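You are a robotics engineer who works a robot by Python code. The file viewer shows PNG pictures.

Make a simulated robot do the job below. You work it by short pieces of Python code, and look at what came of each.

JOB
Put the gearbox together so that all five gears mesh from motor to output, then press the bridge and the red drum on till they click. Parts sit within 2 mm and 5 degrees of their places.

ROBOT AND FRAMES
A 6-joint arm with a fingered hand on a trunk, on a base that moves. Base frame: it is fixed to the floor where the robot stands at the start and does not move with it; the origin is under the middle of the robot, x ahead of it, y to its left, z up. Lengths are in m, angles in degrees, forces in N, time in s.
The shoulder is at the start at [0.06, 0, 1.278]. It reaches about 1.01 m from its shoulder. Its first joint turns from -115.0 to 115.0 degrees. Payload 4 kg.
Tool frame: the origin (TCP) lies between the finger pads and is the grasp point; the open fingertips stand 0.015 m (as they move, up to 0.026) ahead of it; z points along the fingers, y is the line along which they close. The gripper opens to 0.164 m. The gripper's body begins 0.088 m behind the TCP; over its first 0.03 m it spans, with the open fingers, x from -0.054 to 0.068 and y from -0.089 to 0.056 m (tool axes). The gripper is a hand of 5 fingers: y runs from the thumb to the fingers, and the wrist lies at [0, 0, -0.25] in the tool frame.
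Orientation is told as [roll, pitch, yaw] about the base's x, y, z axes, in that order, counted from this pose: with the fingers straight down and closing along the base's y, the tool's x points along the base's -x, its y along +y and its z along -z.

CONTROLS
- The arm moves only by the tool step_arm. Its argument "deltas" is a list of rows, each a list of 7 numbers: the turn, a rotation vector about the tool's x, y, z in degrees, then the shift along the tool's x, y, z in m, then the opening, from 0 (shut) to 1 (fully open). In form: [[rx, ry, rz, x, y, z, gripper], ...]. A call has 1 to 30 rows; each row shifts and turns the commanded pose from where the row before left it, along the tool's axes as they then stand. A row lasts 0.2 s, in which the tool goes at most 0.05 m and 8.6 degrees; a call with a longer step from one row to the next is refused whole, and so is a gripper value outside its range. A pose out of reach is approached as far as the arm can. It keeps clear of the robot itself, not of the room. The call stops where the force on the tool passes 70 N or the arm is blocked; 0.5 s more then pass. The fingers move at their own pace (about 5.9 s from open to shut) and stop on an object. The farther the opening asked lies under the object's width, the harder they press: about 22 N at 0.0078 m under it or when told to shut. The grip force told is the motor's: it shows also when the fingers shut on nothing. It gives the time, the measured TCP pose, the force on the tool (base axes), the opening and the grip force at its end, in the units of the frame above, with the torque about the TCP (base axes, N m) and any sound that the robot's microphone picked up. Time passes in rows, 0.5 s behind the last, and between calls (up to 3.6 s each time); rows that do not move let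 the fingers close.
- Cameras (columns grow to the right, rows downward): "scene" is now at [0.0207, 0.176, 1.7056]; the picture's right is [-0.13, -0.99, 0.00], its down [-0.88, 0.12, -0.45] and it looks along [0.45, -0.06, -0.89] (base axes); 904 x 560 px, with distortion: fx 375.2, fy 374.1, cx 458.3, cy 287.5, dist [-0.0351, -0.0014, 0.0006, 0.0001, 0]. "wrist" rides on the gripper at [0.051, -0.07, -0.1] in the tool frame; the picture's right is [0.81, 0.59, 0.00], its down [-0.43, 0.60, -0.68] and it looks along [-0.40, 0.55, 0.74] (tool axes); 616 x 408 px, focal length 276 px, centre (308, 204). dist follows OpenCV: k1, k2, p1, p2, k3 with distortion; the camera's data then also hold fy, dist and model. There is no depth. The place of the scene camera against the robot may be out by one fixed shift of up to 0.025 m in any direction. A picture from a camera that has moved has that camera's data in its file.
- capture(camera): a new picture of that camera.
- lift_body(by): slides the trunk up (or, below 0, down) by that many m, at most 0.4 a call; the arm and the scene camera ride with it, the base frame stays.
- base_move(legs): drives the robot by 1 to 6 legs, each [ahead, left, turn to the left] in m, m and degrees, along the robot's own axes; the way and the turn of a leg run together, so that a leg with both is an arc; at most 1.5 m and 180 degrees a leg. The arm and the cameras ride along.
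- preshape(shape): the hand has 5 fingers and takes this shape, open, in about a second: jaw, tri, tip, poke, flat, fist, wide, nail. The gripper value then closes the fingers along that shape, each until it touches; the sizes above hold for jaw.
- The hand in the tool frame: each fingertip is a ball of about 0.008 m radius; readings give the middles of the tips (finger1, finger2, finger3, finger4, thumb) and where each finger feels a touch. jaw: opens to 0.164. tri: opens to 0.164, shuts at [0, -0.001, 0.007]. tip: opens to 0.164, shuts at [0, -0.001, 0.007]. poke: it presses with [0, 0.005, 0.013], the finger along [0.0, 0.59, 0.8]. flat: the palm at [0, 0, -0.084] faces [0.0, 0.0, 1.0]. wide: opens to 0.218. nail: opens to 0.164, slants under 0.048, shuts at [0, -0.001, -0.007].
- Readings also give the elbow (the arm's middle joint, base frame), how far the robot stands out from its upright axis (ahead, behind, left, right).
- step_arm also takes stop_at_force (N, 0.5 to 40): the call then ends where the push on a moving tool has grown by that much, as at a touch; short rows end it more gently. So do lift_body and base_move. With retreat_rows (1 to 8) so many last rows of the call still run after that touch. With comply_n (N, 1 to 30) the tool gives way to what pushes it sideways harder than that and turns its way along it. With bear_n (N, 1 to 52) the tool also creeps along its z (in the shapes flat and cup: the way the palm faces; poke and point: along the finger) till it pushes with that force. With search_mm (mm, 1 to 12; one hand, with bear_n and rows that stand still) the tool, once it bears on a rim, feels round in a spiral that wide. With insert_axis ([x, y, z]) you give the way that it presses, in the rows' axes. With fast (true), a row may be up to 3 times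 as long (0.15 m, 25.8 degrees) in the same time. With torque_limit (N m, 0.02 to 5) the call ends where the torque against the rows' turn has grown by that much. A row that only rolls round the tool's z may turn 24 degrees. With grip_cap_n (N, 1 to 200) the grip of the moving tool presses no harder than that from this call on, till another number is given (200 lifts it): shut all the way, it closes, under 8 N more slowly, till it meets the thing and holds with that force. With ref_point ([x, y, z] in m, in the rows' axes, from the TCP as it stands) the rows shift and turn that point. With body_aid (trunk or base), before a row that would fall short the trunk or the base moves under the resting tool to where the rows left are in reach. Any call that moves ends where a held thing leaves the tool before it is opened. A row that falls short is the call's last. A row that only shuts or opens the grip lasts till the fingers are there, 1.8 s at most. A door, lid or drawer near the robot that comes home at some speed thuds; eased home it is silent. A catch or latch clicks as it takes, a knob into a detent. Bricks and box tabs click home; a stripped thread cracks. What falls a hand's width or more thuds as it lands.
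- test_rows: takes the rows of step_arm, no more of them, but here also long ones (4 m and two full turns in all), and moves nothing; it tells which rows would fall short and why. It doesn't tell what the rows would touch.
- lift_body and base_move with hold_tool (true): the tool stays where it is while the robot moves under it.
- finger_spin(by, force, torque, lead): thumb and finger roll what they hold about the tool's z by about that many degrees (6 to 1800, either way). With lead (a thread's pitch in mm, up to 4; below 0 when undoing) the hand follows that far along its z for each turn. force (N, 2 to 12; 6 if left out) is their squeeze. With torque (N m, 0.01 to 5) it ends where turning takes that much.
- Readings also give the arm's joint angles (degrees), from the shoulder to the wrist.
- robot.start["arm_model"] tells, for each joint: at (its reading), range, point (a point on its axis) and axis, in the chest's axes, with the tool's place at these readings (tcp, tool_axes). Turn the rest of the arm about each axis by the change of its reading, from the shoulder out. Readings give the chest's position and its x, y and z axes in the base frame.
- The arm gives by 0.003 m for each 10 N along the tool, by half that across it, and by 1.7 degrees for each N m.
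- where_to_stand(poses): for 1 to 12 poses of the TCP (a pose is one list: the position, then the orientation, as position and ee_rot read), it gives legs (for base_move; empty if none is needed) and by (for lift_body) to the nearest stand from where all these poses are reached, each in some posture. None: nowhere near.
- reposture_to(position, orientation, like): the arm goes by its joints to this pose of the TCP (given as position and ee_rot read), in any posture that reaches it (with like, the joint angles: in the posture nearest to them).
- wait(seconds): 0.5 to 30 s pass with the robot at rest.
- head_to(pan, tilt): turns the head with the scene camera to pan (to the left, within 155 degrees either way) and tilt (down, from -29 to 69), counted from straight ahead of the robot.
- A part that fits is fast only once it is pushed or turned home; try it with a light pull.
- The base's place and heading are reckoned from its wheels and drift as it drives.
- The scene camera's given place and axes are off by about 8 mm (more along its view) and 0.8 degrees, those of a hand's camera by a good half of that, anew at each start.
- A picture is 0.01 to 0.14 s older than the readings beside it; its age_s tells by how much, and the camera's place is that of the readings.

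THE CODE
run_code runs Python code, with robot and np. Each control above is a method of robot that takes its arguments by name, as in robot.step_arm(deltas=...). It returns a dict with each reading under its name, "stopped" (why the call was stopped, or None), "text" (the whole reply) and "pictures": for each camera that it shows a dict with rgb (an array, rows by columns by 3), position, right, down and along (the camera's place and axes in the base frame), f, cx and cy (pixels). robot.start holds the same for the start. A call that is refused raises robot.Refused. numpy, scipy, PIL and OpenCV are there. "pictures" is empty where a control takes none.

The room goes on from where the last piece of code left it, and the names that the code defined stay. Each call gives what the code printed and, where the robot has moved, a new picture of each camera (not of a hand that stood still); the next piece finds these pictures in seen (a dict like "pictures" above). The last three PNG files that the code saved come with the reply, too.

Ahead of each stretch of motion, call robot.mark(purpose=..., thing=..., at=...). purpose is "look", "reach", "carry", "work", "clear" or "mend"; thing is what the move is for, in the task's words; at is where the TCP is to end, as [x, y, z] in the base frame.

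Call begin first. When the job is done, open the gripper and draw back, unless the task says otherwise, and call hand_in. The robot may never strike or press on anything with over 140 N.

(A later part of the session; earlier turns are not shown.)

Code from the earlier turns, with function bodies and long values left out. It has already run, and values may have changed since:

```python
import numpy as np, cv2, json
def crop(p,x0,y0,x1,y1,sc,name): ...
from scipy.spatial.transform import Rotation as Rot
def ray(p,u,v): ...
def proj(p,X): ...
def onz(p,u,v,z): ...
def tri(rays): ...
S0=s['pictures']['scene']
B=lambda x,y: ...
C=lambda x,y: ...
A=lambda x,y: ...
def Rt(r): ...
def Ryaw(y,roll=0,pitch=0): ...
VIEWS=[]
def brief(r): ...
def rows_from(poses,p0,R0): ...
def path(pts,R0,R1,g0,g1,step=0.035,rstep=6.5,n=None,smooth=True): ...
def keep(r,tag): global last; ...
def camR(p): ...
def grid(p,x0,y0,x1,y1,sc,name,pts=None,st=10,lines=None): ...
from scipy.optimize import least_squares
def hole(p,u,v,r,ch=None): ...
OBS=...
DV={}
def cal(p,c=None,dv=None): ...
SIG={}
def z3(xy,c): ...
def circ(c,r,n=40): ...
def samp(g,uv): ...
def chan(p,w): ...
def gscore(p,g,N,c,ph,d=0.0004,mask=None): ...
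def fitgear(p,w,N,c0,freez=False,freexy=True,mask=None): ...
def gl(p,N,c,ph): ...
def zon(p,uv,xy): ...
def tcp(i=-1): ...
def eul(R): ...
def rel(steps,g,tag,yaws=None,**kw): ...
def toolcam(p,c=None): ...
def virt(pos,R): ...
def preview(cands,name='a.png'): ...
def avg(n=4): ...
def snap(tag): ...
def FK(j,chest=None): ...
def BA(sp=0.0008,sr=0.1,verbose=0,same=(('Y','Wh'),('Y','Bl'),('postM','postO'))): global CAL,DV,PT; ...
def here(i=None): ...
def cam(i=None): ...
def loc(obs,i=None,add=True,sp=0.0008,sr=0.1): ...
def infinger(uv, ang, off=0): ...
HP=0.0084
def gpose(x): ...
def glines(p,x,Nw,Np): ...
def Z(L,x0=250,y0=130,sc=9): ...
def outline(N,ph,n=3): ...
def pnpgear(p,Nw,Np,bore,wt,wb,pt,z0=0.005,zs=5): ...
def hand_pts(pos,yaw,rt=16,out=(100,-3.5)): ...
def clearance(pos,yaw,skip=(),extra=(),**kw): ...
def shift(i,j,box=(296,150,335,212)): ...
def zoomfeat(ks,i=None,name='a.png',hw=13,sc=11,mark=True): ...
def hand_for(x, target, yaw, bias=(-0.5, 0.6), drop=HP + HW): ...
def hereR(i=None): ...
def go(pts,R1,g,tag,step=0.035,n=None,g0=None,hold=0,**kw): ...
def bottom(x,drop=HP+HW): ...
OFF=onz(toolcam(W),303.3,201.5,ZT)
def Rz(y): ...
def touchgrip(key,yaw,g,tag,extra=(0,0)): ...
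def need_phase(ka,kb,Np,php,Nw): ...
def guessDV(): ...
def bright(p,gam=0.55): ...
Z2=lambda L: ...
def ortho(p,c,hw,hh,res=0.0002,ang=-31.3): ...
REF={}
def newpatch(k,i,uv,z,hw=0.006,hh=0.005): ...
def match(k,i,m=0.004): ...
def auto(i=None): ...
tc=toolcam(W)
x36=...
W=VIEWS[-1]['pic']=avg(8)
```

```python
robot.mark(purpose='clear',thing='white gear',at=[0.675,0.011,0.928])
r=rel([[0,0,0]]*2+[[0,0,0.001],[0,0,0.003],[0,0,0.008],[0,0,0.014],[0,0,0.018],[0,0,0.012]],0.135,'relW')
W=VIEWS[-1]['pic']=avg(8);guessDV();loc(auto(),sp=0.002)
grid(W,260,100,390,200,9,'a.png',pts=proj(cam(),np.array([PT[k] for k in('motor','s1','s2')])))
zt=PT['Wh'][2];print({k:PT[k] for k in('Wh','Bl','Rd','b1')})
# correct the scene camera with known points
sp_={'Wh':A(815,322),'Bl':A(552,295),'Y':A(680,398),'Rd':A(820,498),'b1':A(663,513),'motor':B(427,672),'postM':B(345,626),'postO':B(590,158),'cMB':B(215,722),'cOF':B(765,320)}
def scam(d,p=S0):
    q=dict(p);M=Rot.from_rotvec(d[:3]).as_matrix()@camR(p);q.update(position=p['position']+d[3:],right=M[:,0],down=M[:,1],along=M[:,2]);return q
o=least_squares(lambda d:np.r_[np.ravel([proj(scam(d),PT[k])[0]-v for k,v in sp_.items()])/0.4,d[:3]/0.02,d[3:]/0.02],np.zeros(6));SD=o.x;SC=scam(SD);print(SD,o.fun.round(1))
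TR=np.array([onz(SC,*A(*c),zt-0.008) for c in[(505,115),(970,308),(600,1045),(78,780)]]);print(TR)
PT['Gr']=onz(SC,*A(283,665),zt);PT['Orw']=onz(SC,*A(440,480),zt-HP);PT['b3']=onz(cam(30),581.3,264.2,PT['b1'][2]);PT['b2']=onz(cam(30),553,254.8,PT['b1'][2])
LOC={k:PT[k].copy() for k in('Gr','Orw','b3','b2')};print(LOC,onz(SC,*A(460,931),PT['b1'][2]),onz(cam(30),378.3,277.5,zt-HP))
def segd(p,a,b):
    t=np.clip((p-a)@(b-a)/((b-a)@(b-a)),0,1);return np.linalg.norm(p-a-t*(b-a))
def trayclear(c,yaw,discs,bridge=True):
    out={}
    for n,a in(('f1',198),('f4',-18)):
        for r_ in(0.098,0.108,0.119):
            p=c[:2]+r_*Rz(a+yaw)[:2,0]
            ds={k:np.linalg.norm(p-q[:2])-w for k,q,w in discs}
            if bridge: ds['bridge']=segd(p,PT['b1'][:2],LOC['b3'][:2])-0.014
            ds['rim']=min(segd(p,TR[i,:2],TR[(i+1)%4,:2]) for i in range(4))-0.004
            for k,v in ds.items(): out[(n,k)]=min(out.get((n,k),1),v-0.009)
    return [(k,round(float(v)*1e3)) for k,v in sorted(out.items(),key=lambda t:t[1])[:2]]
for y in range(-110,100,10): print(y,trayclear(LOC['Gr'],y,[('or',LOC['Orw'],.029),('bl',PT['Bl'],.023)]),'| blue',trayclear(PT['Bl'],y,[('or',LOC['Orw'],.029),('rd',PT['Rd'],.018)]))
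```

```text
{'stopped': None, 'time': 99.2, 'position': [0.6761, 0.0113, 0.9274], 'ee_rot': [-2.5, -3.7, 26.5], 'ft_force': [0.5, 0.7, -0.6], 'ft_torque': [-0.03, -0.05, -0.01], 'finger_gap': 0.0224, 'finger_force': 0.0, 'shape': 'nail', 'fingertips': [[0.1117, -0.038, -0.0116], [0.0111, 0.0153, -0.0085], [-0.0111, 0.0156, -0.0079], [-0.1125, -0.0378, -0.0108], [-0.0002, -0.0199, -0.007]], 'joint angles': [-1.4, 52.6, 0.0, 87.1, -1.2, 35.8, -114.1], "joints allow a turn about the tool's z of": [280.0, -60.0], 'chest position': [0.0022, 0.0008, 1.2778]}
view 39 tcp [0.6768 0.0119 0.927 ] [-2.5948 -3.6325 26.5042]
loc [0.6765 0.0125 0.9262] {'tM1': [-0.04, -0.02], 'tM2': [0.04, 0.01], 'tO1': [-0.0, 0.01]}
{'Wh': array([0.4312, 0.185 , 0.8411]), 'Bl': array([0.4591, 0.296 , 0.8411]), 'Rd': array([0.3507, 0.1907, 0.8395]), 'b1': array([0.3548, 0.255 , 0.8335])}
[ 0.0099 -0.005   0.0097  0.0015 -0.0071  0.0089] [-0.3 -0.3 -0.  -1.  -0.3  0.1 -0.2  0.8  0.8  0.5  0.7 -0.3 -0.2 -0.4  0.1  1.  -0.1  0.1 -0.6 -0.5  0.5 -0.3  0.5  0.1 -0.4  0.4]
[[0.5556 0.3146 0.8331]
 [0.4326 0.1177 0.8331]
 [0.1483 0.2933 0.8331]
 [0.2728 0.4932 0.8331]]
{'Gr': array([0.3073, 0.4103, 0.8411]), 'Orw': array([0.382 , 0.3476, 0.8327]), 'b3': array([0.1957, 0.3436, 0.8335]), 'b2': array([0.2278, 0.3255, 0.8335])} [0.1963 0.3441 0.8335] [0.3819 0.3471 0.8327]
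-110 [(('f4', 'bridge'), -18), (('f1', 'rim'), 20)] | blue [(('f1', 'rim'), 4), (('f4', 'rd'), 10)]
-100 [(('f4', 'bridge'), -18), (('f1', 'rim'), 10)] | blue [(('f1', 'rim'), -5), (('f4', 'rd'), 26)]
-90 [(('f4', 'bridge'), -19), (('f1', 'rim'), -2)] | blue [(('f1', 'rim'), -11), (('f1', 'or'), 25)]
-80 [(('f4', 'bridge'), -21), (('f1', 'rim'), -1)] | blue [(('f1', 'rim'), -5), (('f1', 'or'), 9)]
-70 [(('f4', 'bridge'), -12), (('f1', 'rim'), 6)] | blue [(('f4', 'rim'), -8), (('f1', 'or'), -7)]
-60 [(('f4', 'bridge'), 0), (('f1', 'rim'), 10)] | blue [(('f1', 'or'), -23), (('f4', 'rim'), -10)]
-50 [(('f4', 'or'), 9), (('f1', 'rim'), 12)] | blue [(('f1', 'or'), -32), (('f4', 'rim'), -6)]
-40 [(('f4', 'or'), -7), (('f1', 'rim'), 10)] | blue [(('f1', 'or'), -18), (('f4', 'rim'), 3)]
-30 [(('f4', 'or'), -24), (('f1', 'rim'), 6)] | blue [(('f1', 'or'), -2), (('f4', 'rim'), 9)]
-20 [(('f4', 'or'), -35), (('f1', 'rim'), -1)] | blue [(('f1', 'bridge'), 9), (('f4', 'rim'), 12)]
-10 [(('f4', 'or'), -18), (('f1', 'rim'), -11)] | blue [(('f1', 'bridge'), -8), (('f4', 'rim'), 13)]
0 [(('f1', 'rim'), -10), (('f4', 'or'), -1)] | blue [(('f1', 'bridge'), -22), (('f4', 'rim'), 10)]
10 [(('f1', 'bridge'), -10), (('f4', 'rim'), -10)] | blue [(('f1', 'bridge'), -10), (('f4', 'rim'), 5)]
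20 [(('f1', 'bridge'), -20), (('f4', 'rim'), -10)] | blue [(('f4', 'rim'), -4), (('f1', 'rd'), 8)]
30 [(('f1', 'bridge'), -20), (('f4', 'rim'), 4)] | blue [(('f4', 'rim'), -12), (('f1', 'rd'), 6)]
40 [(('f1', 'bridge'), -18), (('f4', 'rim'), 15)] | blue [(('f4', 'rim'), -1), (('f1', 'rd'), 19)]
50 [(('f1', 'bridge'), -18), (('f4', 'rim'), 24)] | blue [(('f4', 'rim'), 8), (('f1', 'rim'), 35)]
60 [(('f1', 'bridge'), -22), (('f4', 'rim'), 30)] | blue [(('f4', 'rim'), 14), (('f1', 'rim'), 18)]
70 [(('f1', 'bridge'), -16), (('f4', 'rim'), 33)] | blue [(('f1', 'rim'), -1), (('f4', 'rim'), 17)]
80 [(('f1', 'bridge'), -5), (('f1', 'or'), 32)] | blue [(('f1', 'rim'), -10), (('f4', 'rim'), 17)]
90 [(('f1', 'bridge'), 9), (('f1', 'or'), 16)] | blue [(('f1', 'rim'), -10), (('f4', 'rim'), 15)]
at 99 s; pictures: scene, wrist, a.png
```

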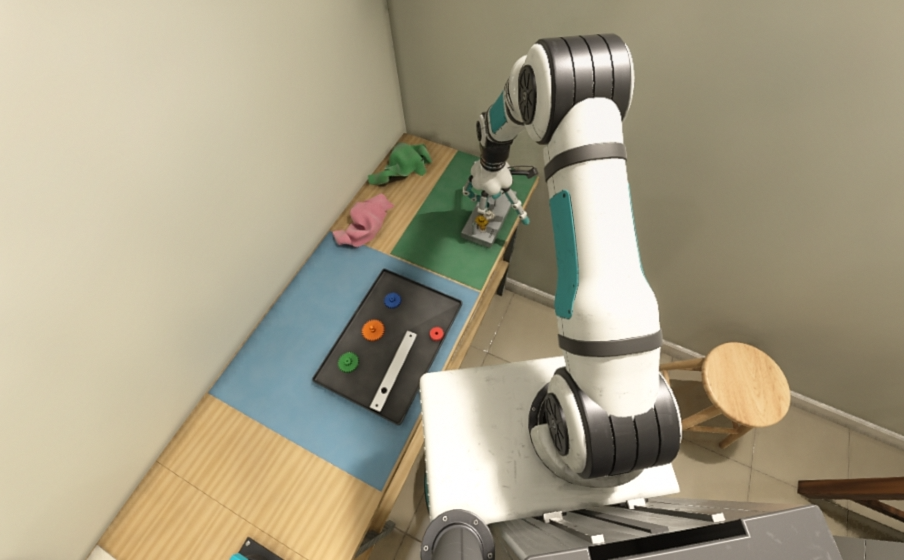

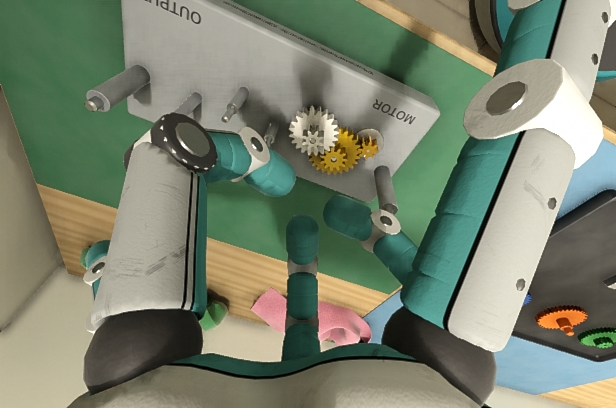

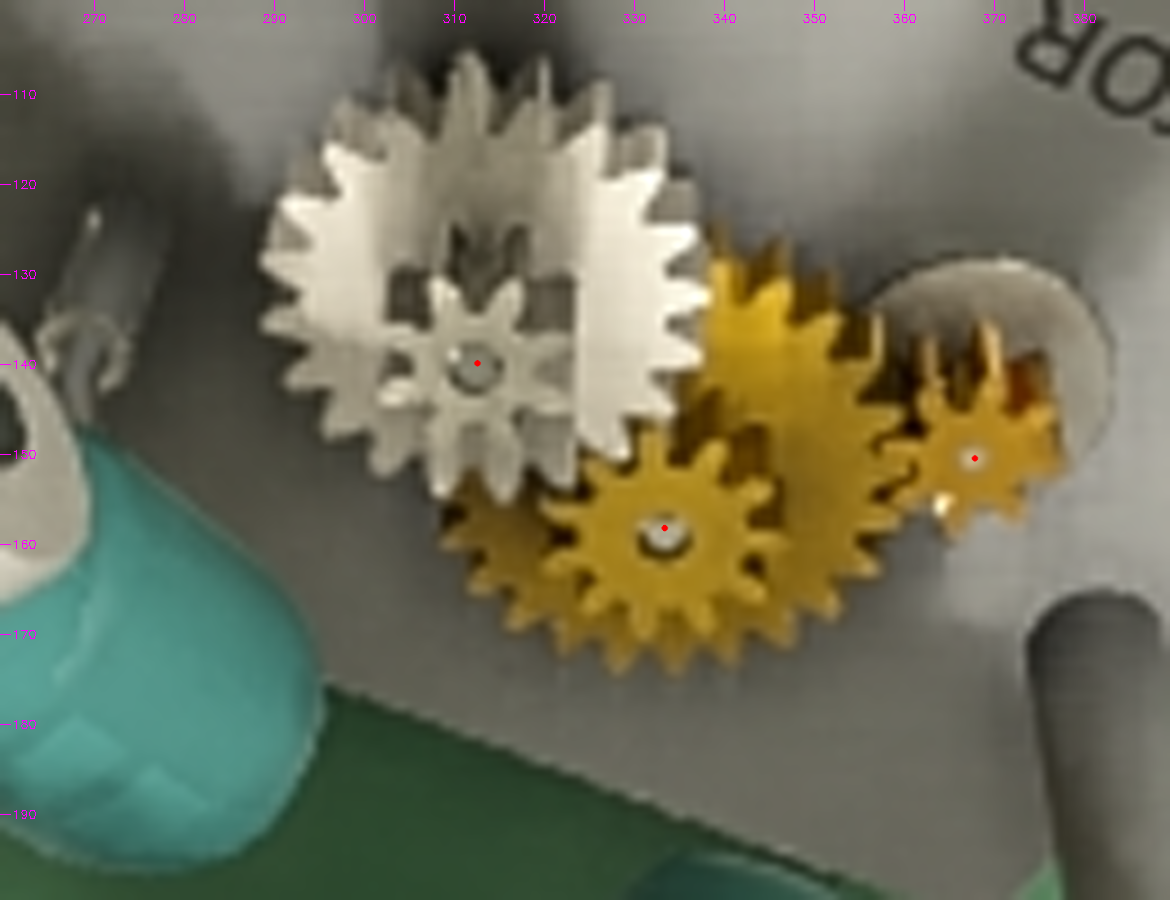

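```python
OBS['motor'][39]=(367.5,150.5);OBS['s1'][39]=(333.3,158.8);OBS['s2'][39]=(312.4,140.2)
p=cam(39)
print(fitgear(p,(0,0,1),20,PT['s2']-[0,0,0.008]),fitgear(p,(0,0,1),8,PT['s2']+[0,0,0.0004]),(x36[6]+26.5)%45)
robot.mark(purpose='reach',thing='green gear',at=[0.307,0.410,0.834])
r=go([[0.64,0.05,0.945],[0.40,0.32,0.94],[0.315,0.40,0.92],[0.3075,0.4103,0.885]],Ryaw(-52),0.168,'hoverG',step=0.04)
W=VIEWS[-1]['pic'];guessDV()
grid(W,250,90,370,210,9,'b.png',pts=proj(cam(),LOC['Gr']))
```

```text
(array([0.6748, 0.0103, 0.8679]), np.float64(15.393762959577007), np.float64(25.412220030700027)) (array([0.6749, 0.0104, 0.8763]), np.float64(12.787906823154518), np.float64(20.7320524805581)) 9.169500771861834
{'stopped': None, 'time': 103.4, 'position': [0.3084, 0.4115, 0.8843], 'ee_rot': [0.1, -0.2, -52.2], 'ft_force': [0.6, 0.2, 0.4], 'ft_torque': [-0.01, 0.0, -0.04], 'finger_gap': 0.0276, 'finger_force': 0.1, 'shape': 'nail', 'fingertips': [[0.1117, -0.038, -0.0116], [0.0108, 0.0166, -0.008], [-0.0128, 0.0175, -0.0075], [-0.1128, -0.037, -0.0111], [0.0002, -0.0218, -0.0068]], 'joint angles': [-58.9, 46.4, 0.0, 110.4, -0.4, 23.1, 21.6], "joints allow a turn about the tool's z of": [150.0, -190.0], 'chest position': [0.0001, 0.0031, 1.2766]}
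view 40 tcp [0.3083 0.4123 0.8855] [ -0.1165  -0.1779 -52.2301]
at 103 s; pictures: scene, wrist, b.png
```

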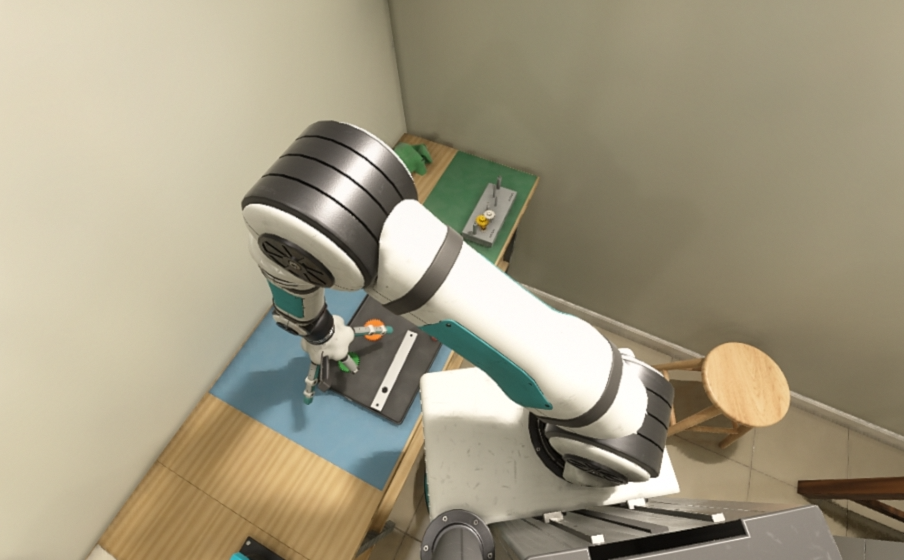

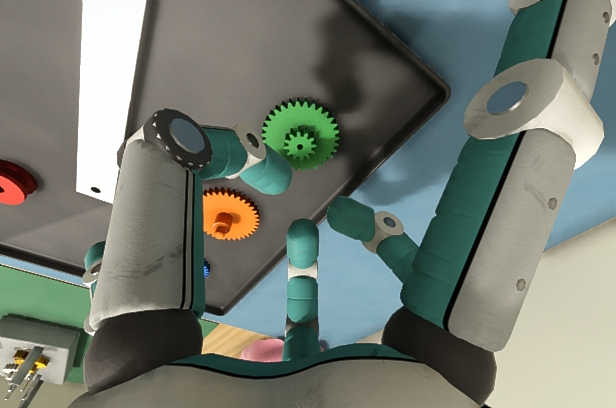

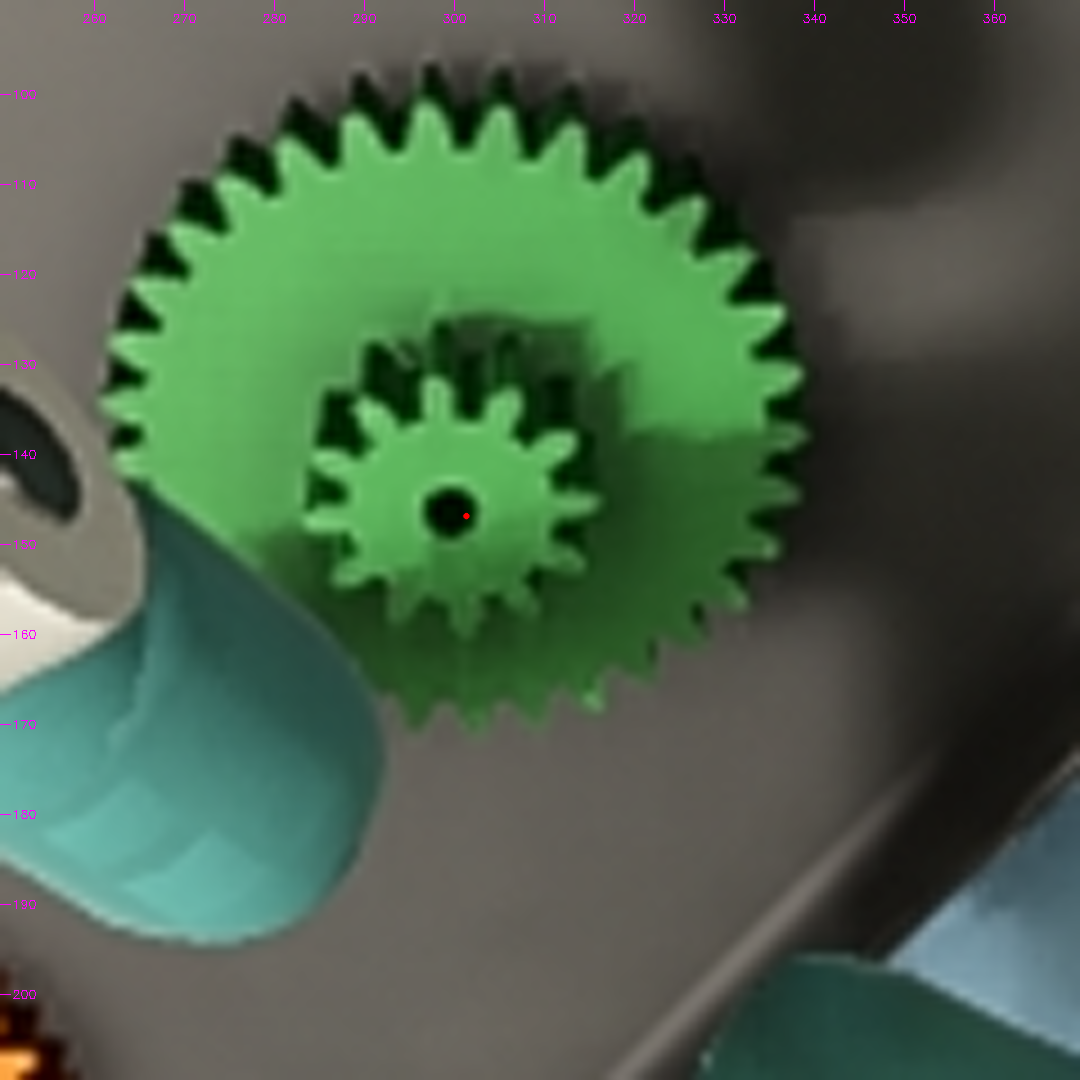

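```python
W40=W
uv=hole(W,299.6,146.4,5)
PT['Gr']=onz(cam(),*uv,zt);OBS['Gr']={40:uv};SIG['Gr']=0.15
for N in(31,32,33): print(N,fitgear(cam(),(-1,1,0),N,PT['Gr']-[0,0,HP],freez=True))
fp=fitgear(cam(),(0,1,0),12,PT['Gr']);print(PT['Gr'],fp,[(fp[1]-15)%30-30*k for k in(1,2,3)])
yw=float(np.clip(min([(fp[1]-15)%30-30*k for k in(1,2,3)],key=lambda y:abs(y+52)),-56,-48));print(yw)
q=PT['Gr']-Rz(yw)@OFF+[0,0,0.009]
r=go([q+[0,0,0.012],q],Ryaw(yw),0.168,'lowG',n=6)
W=VIEWS[-1]['pic'];guessDV()
grid(W,250,130,370,250,9,'b.png',pts=proj(cam(),PT['Gr']))
```

```text
(299.6, 146.4) [299.57 146.59] size 5.833333333333333 5.666666666666667
31 (array([0.3044, 0.4101, 0.836 ]), np.float64(1.1602283953849992), np.float64(7.321239150068653))
32 (array([0.3062, 0.4092, 0.8339]), np.float64(5.017852047413707), np.float64(8.246626318136194))
33 (array([0.308 , 0.4085, 0.8321]), np.float64(8.96320429236691), np.float64(6.726880594206499))
[0.3072 0.4092 0.8411] (array([0.307 , 0.4092, 0.8411]), np.float64(6.739264181590778), np.float64(25.92912362562799)) [np.float64(-8.260735818409223), np.float64(-38.26073581840922), np.float64(-68.26073581840922)]
-48.0
{'stopped': None, 'time': 104.8, 'position': [0.308, 0.4092, 0.844], 'ee_rot': [0.1, 0.3, -48.0], 'ft_force': [0.8, 0.3, 0.5], 'ft_torque': [-0.01, 0.01, -0.01], 'finger_gap': 0.0276, 'finger_force': 0.1, 'shape': 'nail', 'fingertips': [[0.1117, -0.038, -0.0116], [0.0108, 0.0166, -0.008], [-0.0128, 0.0175, -0.0075], [-0.1128, -0.037, -0.0111], [0.0002, -0.0218, -0.0068]], 'joint angles': [-58.7, 52.1, 0.0, 108.4, 0.6, 19.2, 16.2], "joints allow a turn about the tool's z of": [150.0, -190.0], 'chest position': [0.0002, 0.0031, 1.2766]}
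view 41 tcp [0.307  0.409  0.8442] [  0.0571   0.1674 -48.086 ]
at 105 s; pictures: scene, wrist, b.png
```

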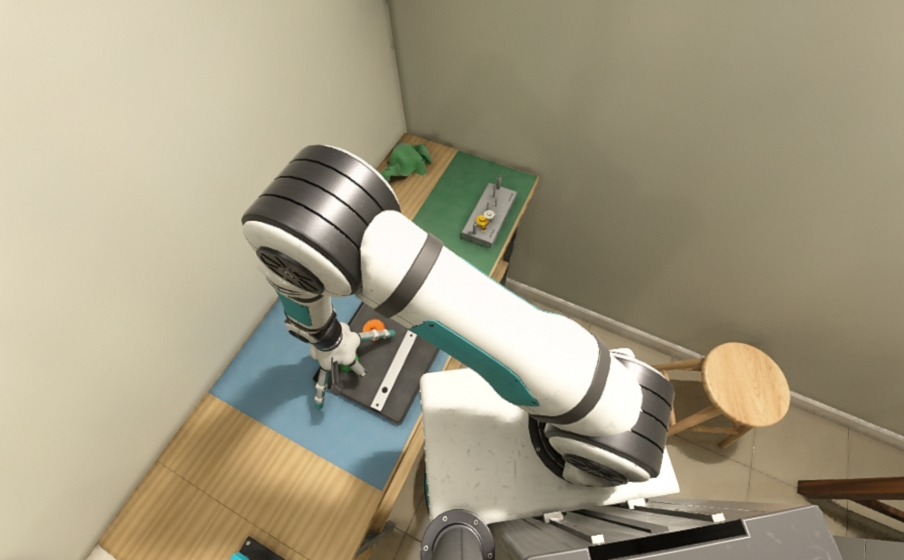

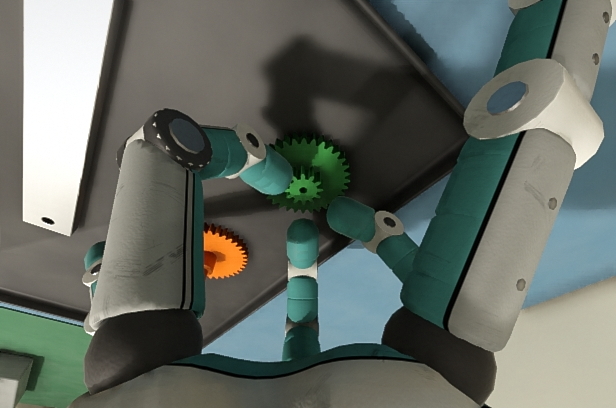

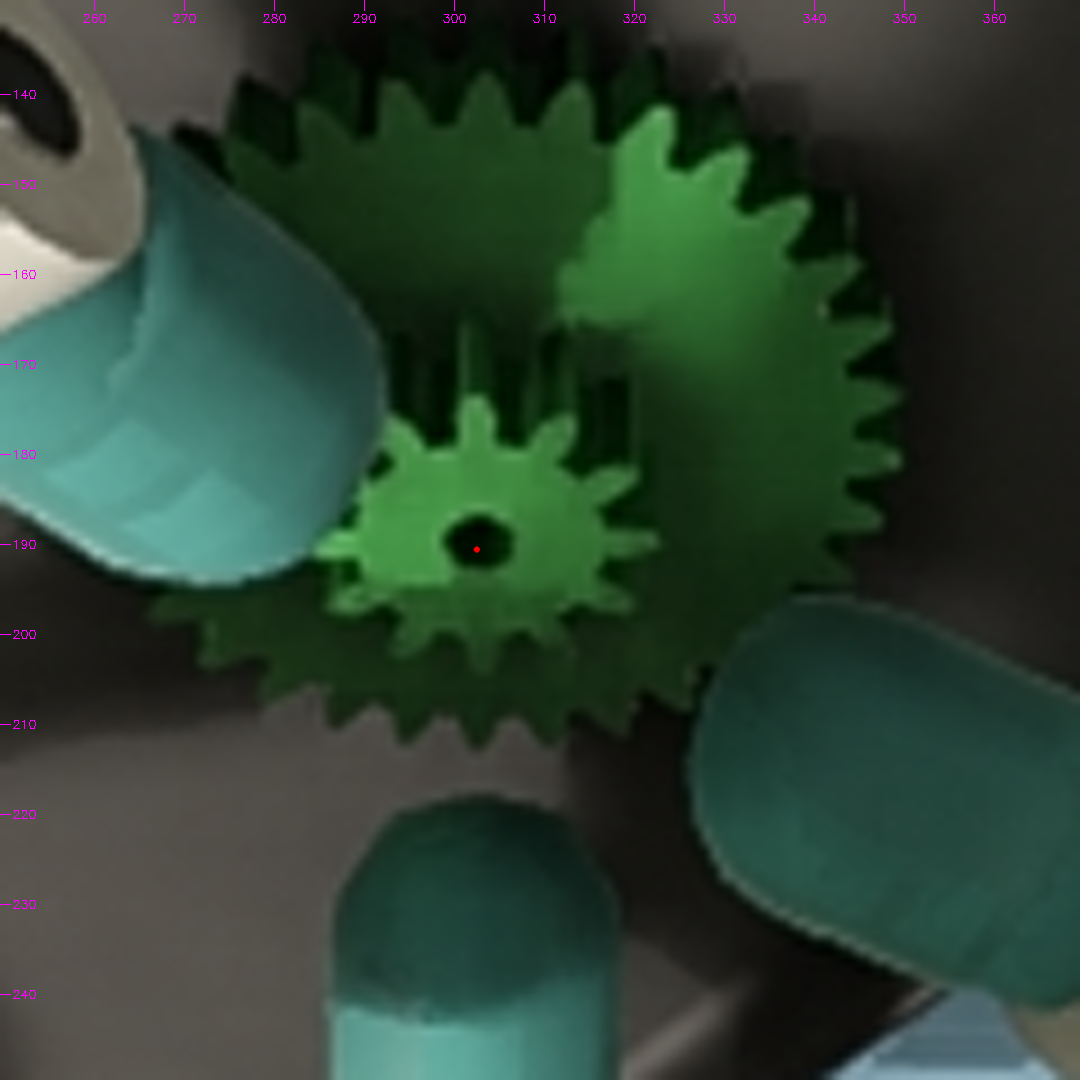

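```python
h=loc({'Gr':(302.7,189.8)})
r=touchgrip('Gr',-48,0.168,'G',extra=(0,0.0004))
W=VIEWS[-1]['pic'];iG=len(VIEWS)-1
grid(bright(W),250,130,370,250,9,'a.png')
if r['stopped'] and here()[2]<0.837:
    r=rel([[0,0,0]]*8,[0.168]*2+[0.0]*6,'gripG',grip_cap_n=5,bear_n=4)
    W=VIEWS[-1]['pic']
    grid(bright(W),250,130,370,250,9,'b.png')
    robot.mark(purpose='carry',thing='green gear',at=[0.705,0.010,0.877])
    if 0.016<r['finger_gap']<0.023:
        r=rel([[0,0,0.001],[0,0,0.002],[0,0,0.004],[0,0,0.005],[0,0,0.004]],0.0,'liftG')
        W=VIEWS[-1]['pic']=avg(10)
        grid(bright(W),250,130,370,250,9,'c.png')
```

```text
loc [0.3078 0.409  0.8443] {'Gr': [-0.0, 0.01]}
d [ 0.0005 -0.0005 -0.0098]
{'stopped': "stopped in row 14: the force on the tool changed by as much as was asked; the commanded pose now lies on the row's line, as far along as the tool got", 'time': 108.2, 'position': [0.3084, 0.4086, 0.8323], 'ee_rot': [0.1, 0.3, -48.0], 'ft_force': [-0.2, 0.2, 0.8], 'ft_torque': [-0.04, -0.02, 0.0], 'finger_gap': 0.0276, 'finger_force': 0.0, 'shape': 'nail', 'fingertips': [[0.1117, -0.038, -0.0116], [0.0108, 0.0166, -0.008], [-0.013, 0.0177, -0.0084], [-0.1128, -0.037, -0.0111], [0.0004, -0.0226, -0.0086]], 'touch': [None, None, None, None, [-0.0001, -0.0223, 0.0003]], 'joint angles': [-58.5, 53.7, 0.0, 107.6, 0.6, 18.4, 16.0], "joints allow a turn about the tool's z of": [150.0, -190.0], 'chest position': [-0.0, 0.003, 1.2766], 'stopped in row 14': "the force on the tool changed by as much as was asked; the commanded pose now lies on the row's line, as far along as the tool got"}
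view 42 tcp [0.3073 0.4082 0.8325] [  0.065    0.2065 -48.0314]
{'stopped': None, 'time': 110.8, 'position': [0.3086, 0.4088, 0.8319], 'ee_rot': [0.1, 0.2, -48.0], 'ft_force': [0.9, -0.1, 4.6], 'mean force': [0.32, -0.04, 3.61], 'ft_torque': [-0.09, -0.04, 0.02], 'finger_gap': 0.0174, 'finger_force': 4.7, 'shape': 'nail', 'fingertips': [[0.0947, -0.0307, 0.0027], [0.009, 0.0133, -0.008], [-0.0076, 0.0109, -0.0078], [-0.0997, -0.0312, 0.0007], [-0.0001, -0.0167, -0.0076]], 'touch': [None, [0.0081, 0.0105, -0.0054], [-0.0052, 0.0066, -0.0081], [-0.1004, -0.032, 0.0062], [0.001, -0.0134, -0.0054]], 'joint angles': [-58.6, 53.8, 0.0, 107.5, 0.4, 18.4, 16.3], "joints allow a turn about the tool's z of": [150.0, -190.0], 'chest position': [-0.0001, 0.0027, 1.2767]}
view 43 tcp [0.308  0.4084 0.8316] [  0.0791   0.1269 -48.0306]
{'stopped': None, 'time': 112.3, 'position': [0.3086, 0.407, 0.8474], 'ee_rot': [0.1, 0.2, -48.0], 'ft_force': [0.4, -0.3, -0.6], 'ft_torque': [0.0, -0.02, 0.01], 'finger_gap': 0.0167, 'finger_force': 5.3, 'shape': 'nail', 'fingertips': [[0.0933, -0.0293, 0.0031], [0.0102, 0.0128, -0.0082], [-0.0076, 0.0109, -0.0078], [-0.0981, -0.032, 0.0006], [-0.0001, -0.0167, -0.0076]], 'touch': [None, [0.0075, 0.0083, -0.0067], [-0.0039, 0.0071, -0.0071], None, [0.0008, -0.0116, -0.0073]], 'joint angles': [-58.5, 51.6, 0.0, 108.7, 0.6, 19.4, 16.0], "joints allow a turn about the tool's z of": [150.0, -190.0], 'chest position': [0.0001, 0.0031, 1.2766]}
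view 44 tcp [0.3076 0.4071 0.8472] [  0.1821   0.1643 -48.0756]
at 112 s; pictures: scene, wrist, a.png, b.png, c.png
```

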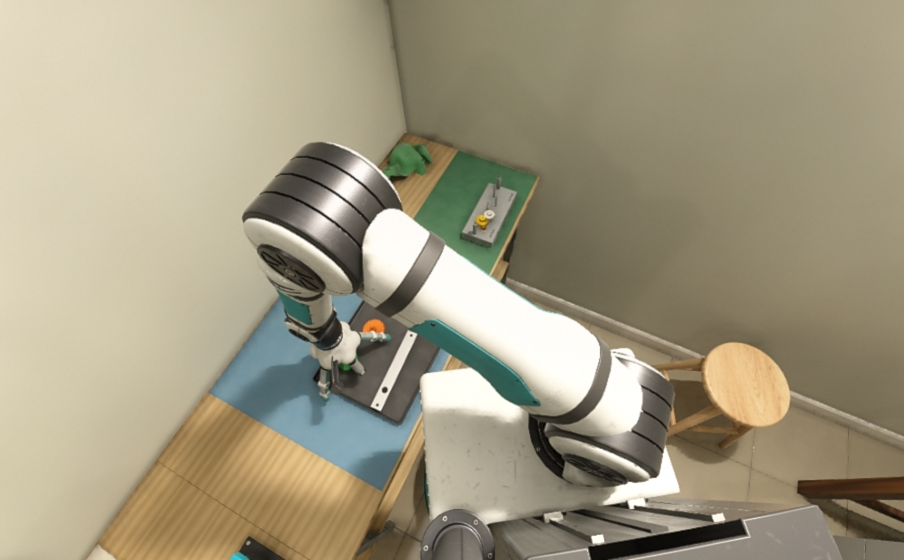

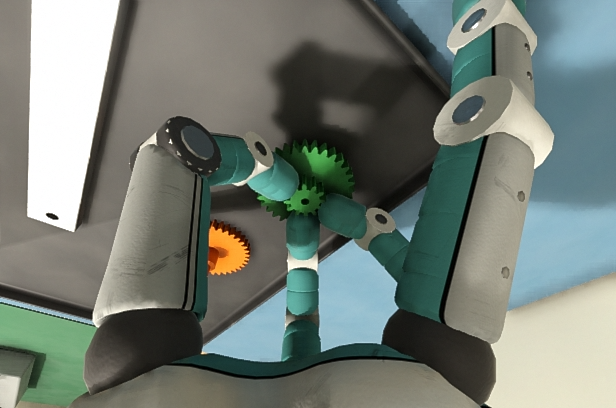

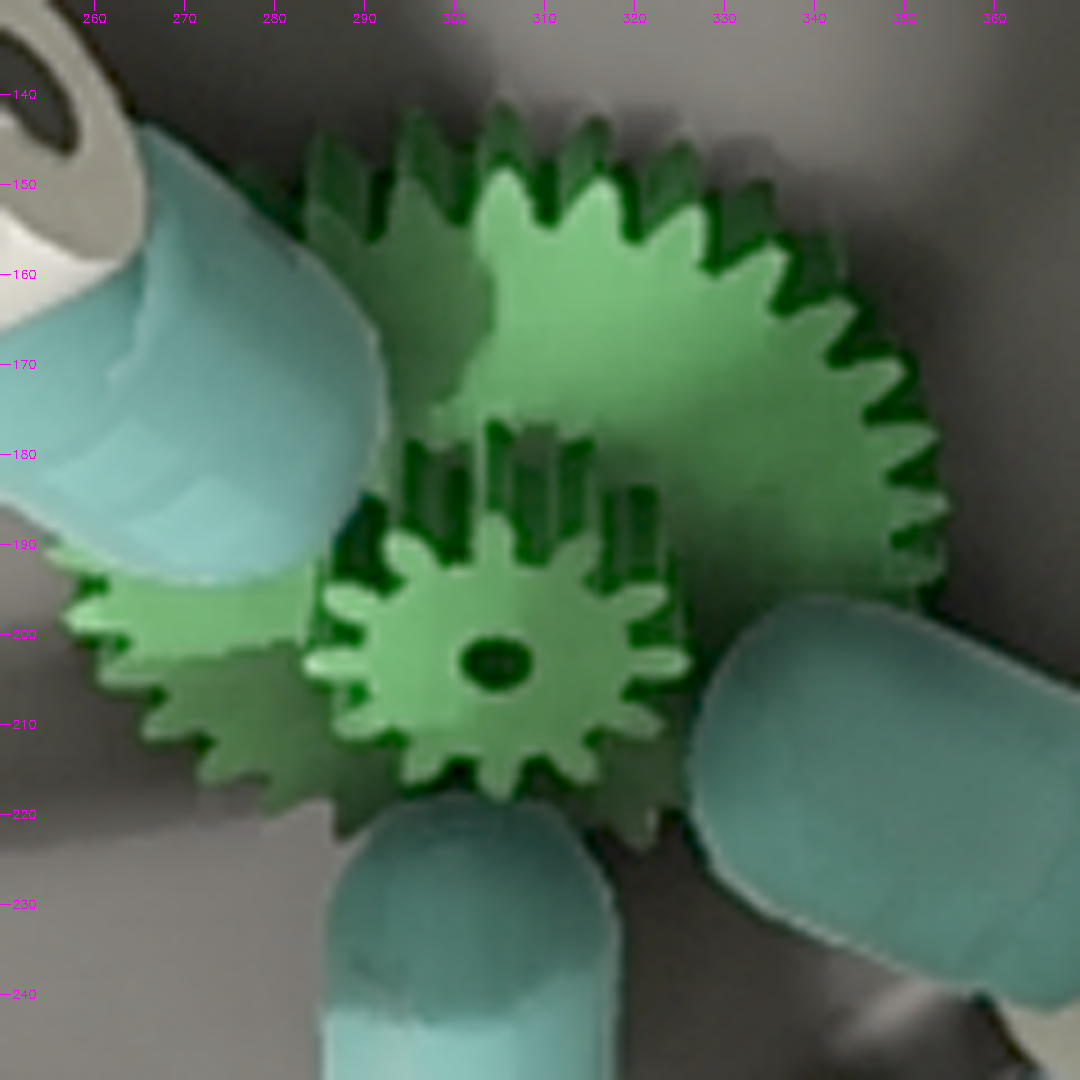

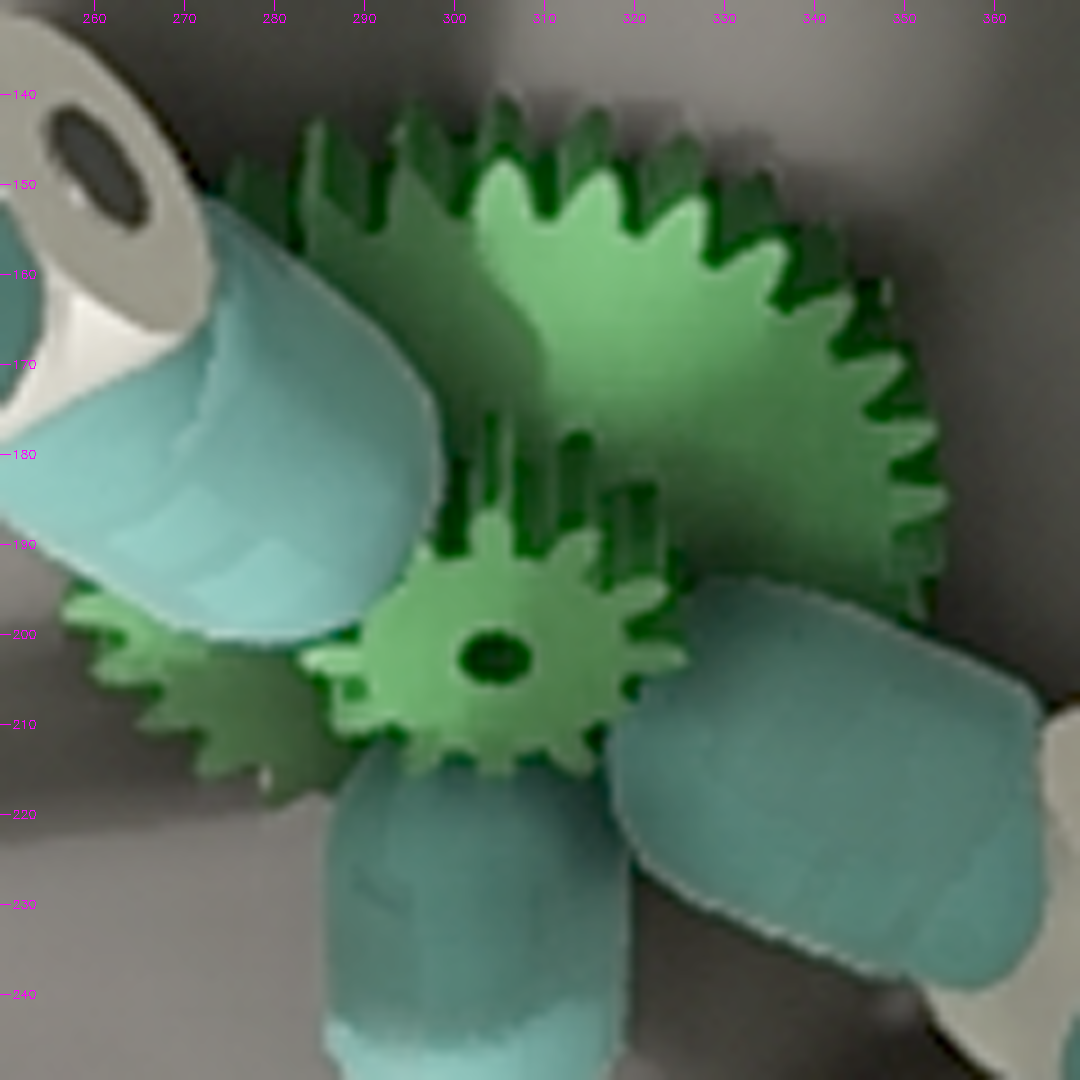

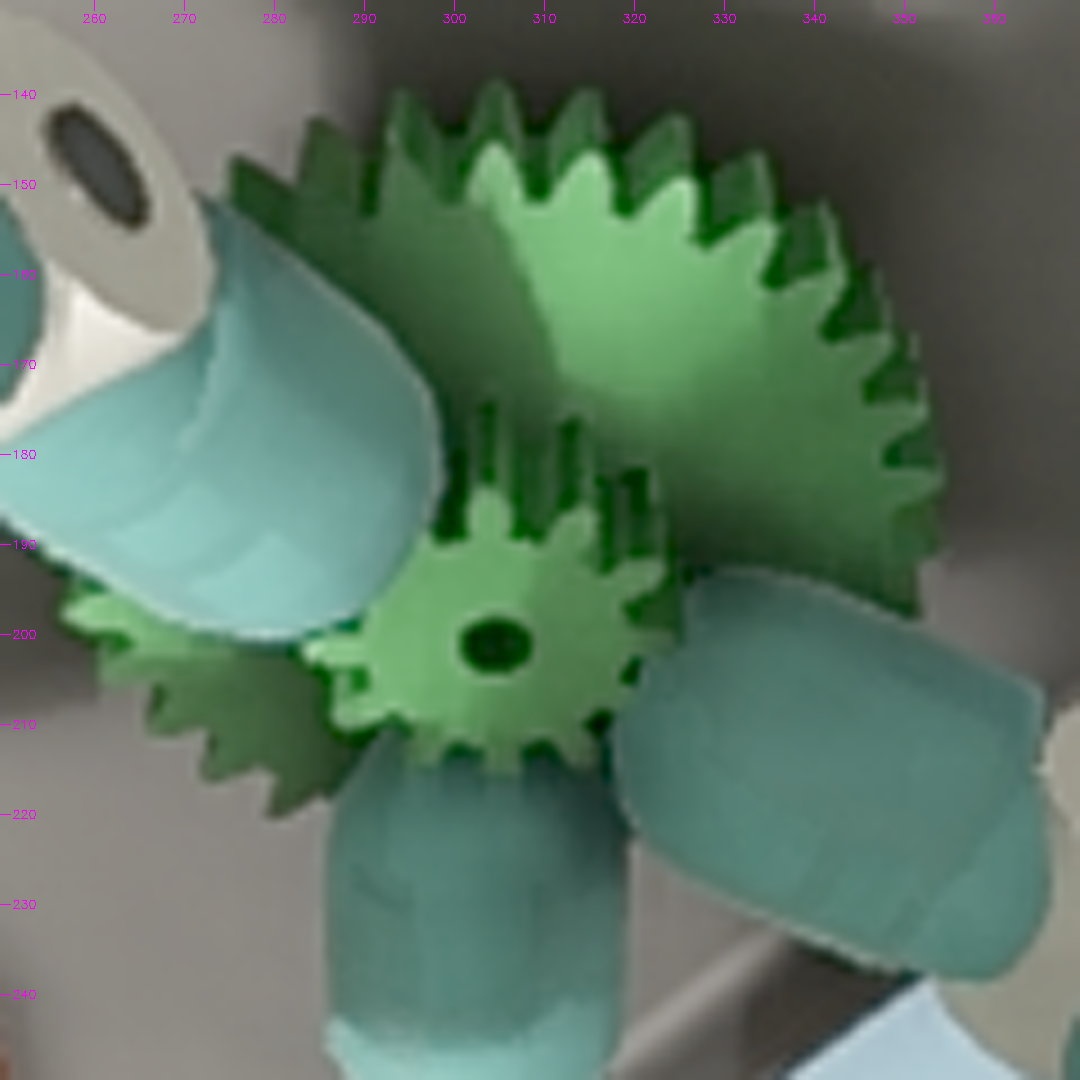

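```python
tc=toolcam(VIEWS[42]['pic'])
x42=pnpgear(tc,32,12,Z([(496,664)])[0],Z([(410,178),(506,169),(605,177),(700,205),(786,247),(856,305),(906,366),(938,434),(948,503),(940,572),(62,622),(97,683),(142,737),(198,781),(265,812),(645,848)]),Z([(323,130),(412,110),(505,104),(598,116),(688,143),(768,183)]),Z([(493,513),(390,533),(322,592),(303,664),(335,730),(405,780),(500,800),(595,778),(663,728),(691,661),(667,591),(595,535)]),z0=0.008)
tc=toolcam(VIEWS[44]['pic'])
x44=pnpgear(tc,32,12,Z([(495,645)])[0],Z([(398,152),(494,143),(594,151),(690,179),(776,222),(846,280),(896,342),(932,478),(60,614),(97,678),(147,733),(202,778),(270,815)]),Z([(234,156),(316,117),(403,88),(497,79),(592,88),(683,113),(762,150),(826,202)]),Z([(487,488),(590,505),(662,565),(302,650),(337,722)]),z0=0.0075,zs=1)
grid(bright(tc),250,130,370,250,9,'b.png',lines=glines(tc,x44,32,12))
ph=need_phase('s2','s3',8,12.8,32);ys=[round(float((ph-x44[5])%11.25+11.25*k),1) for k in range(-5,-1)];print(ph,ys)
for y in ys: print(y,clearance(PT['s3']-[0,0,.0065],y,skip=('s1','s2','s3')))
```

```text
pose [-1.7  -0.29  7.64 -0.35 -0.27  7.82 24.89] rms 0.27
pose [-2.14 -1.02  7.03  1.09 -1.67  8.79 26.17] rms 0.4
0.7993988339771931 [-53.0, -41.7, -30.5, -19.2]
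-53.0 [(('f1', 'postM'), -11.0), (('f3', 's5'), 13.9)]
-41.7 [(('f1', 'postM'), -3.4), (('th', 's4'), 17.4)]
-30.5 [(('f4', 'postO'), 11.8), (('f1', 'postM'), 13.8)]
-19.2 [(('f4', 'postO'), -5.8), (('th', 's4'), 10.7)]
at 112 s; pictures: b.png
```

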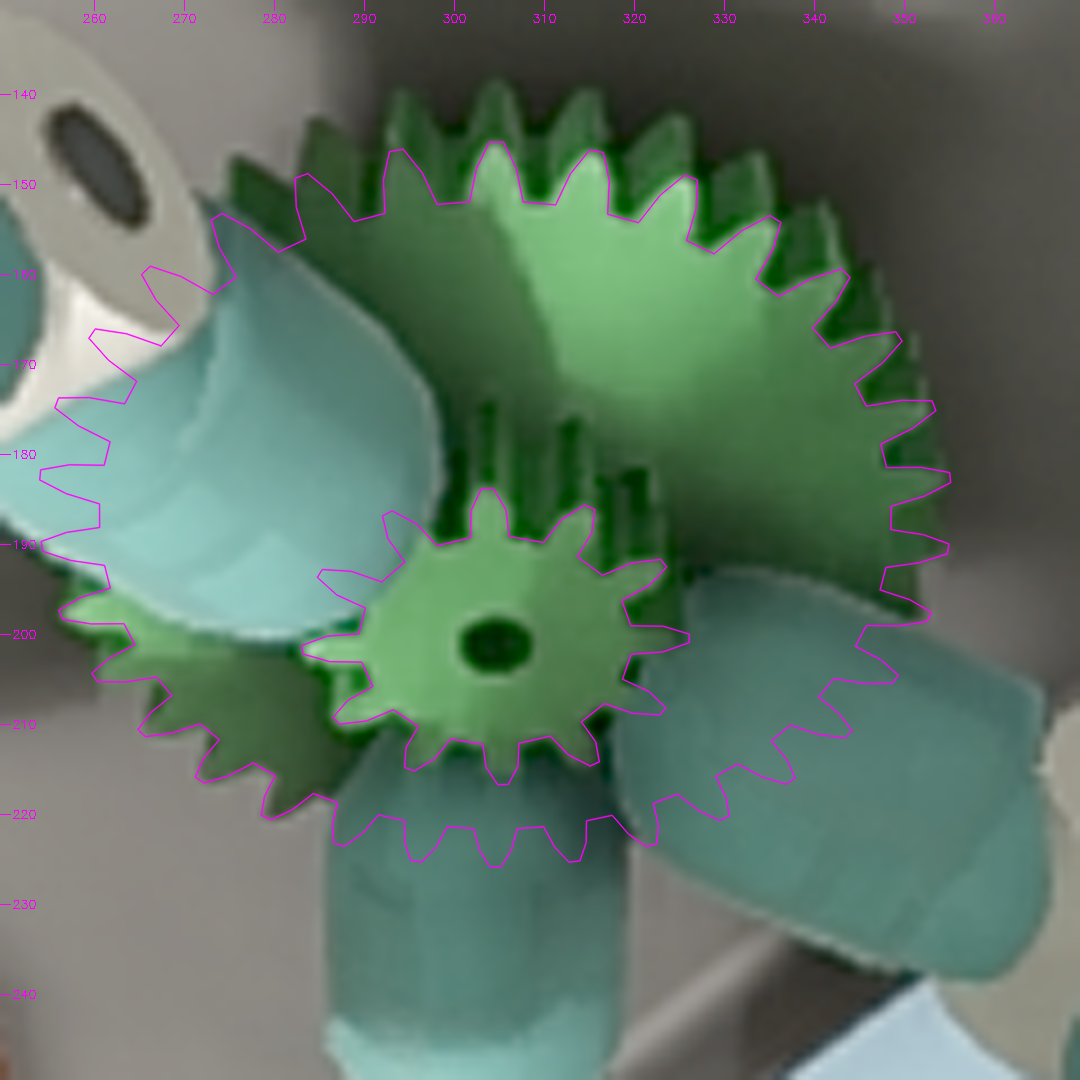

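```python
q,Q=hand_for(x44,PT['s3']+[0,0,0.05],-30.5,bias=(-0.3,-0.2));print(q,eul(Q))
r=go([[0.31,0.405,0.888],[0.42,0.295,0.895],[0.53,0.185,0.93],[0.64,0.075,0.943],q],Q,0.0,'overS3',step=0.03)
W=VIEWS[-1]['pic']=avg(10);guessDV();o=auto();print(o)
if o: loc(o,sp=0.002)
grid(bright(W),250,130,370,250,9,'b.png',lines=glines(toolcam(W),x44,32,12))
zoomfeat(['motor','postM','s1','s2','s3','s4','s5','postO'])
```

```text
[0.707  0.0093 0.9406] [ -1.3903   1.4657 -30.5178]
{'stopped': None, 'time': 117.9, 'position': [0.7074, 0.0098, 0.9396], 'ee_rot': [-1.6, 1.6, -30.3], 'ft_force': [0.0, 0.7, -1.1], 'ft_torque': [0.0, -0.03, 0.01], 'finger_gap': 0.0167, 'finger_force': 5.1, 'shape': 'nail', 'fingertips': [[0.0927, -0.0301, 0.0032], [0.0102, 0.0128, -0.0082], [-0.0076, 0.0109, -0.0078], [-0.0935, -0.0292, 0.0024], [-0.0001, -0.0167, -0.0076]], 'touch': [None, [0.0069, 0.0083, -0.0068], [-0.0031, 0.0068, -0.006], None, [0.0022, -0.0123, -0.0067]], 'joint angles': [-1.0, 59.0, 0.0, 71.7, -0.6, 51.3, -58.3], "joints allow a turn about the tool's z of": [230.0, -110.0], 'chest position': [0.0027, 0.0011, 1.2774]}
view 45 tcp [0.7082 0.01   0.9401] [ -1.5189   1.5939 -30.4185]
{}
motor pred 381.77 42.4 origin 368 29
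postM pred 455.99 61.87 origin 442 48
s1 pred 361.67 83.84 origin 348 70
s2 pred 325.66 91.22 origin 312 78
s3 pred 304.81 137.84 origin 291 124
s4 pred 258.19 147.11 origin 245 134
s5 pred 241.06 192.62 origin 228 179
postO pred 204.0 216.11 origin 190 203
at 118 s; pictures: scene, wrist, b.png, a.png
```

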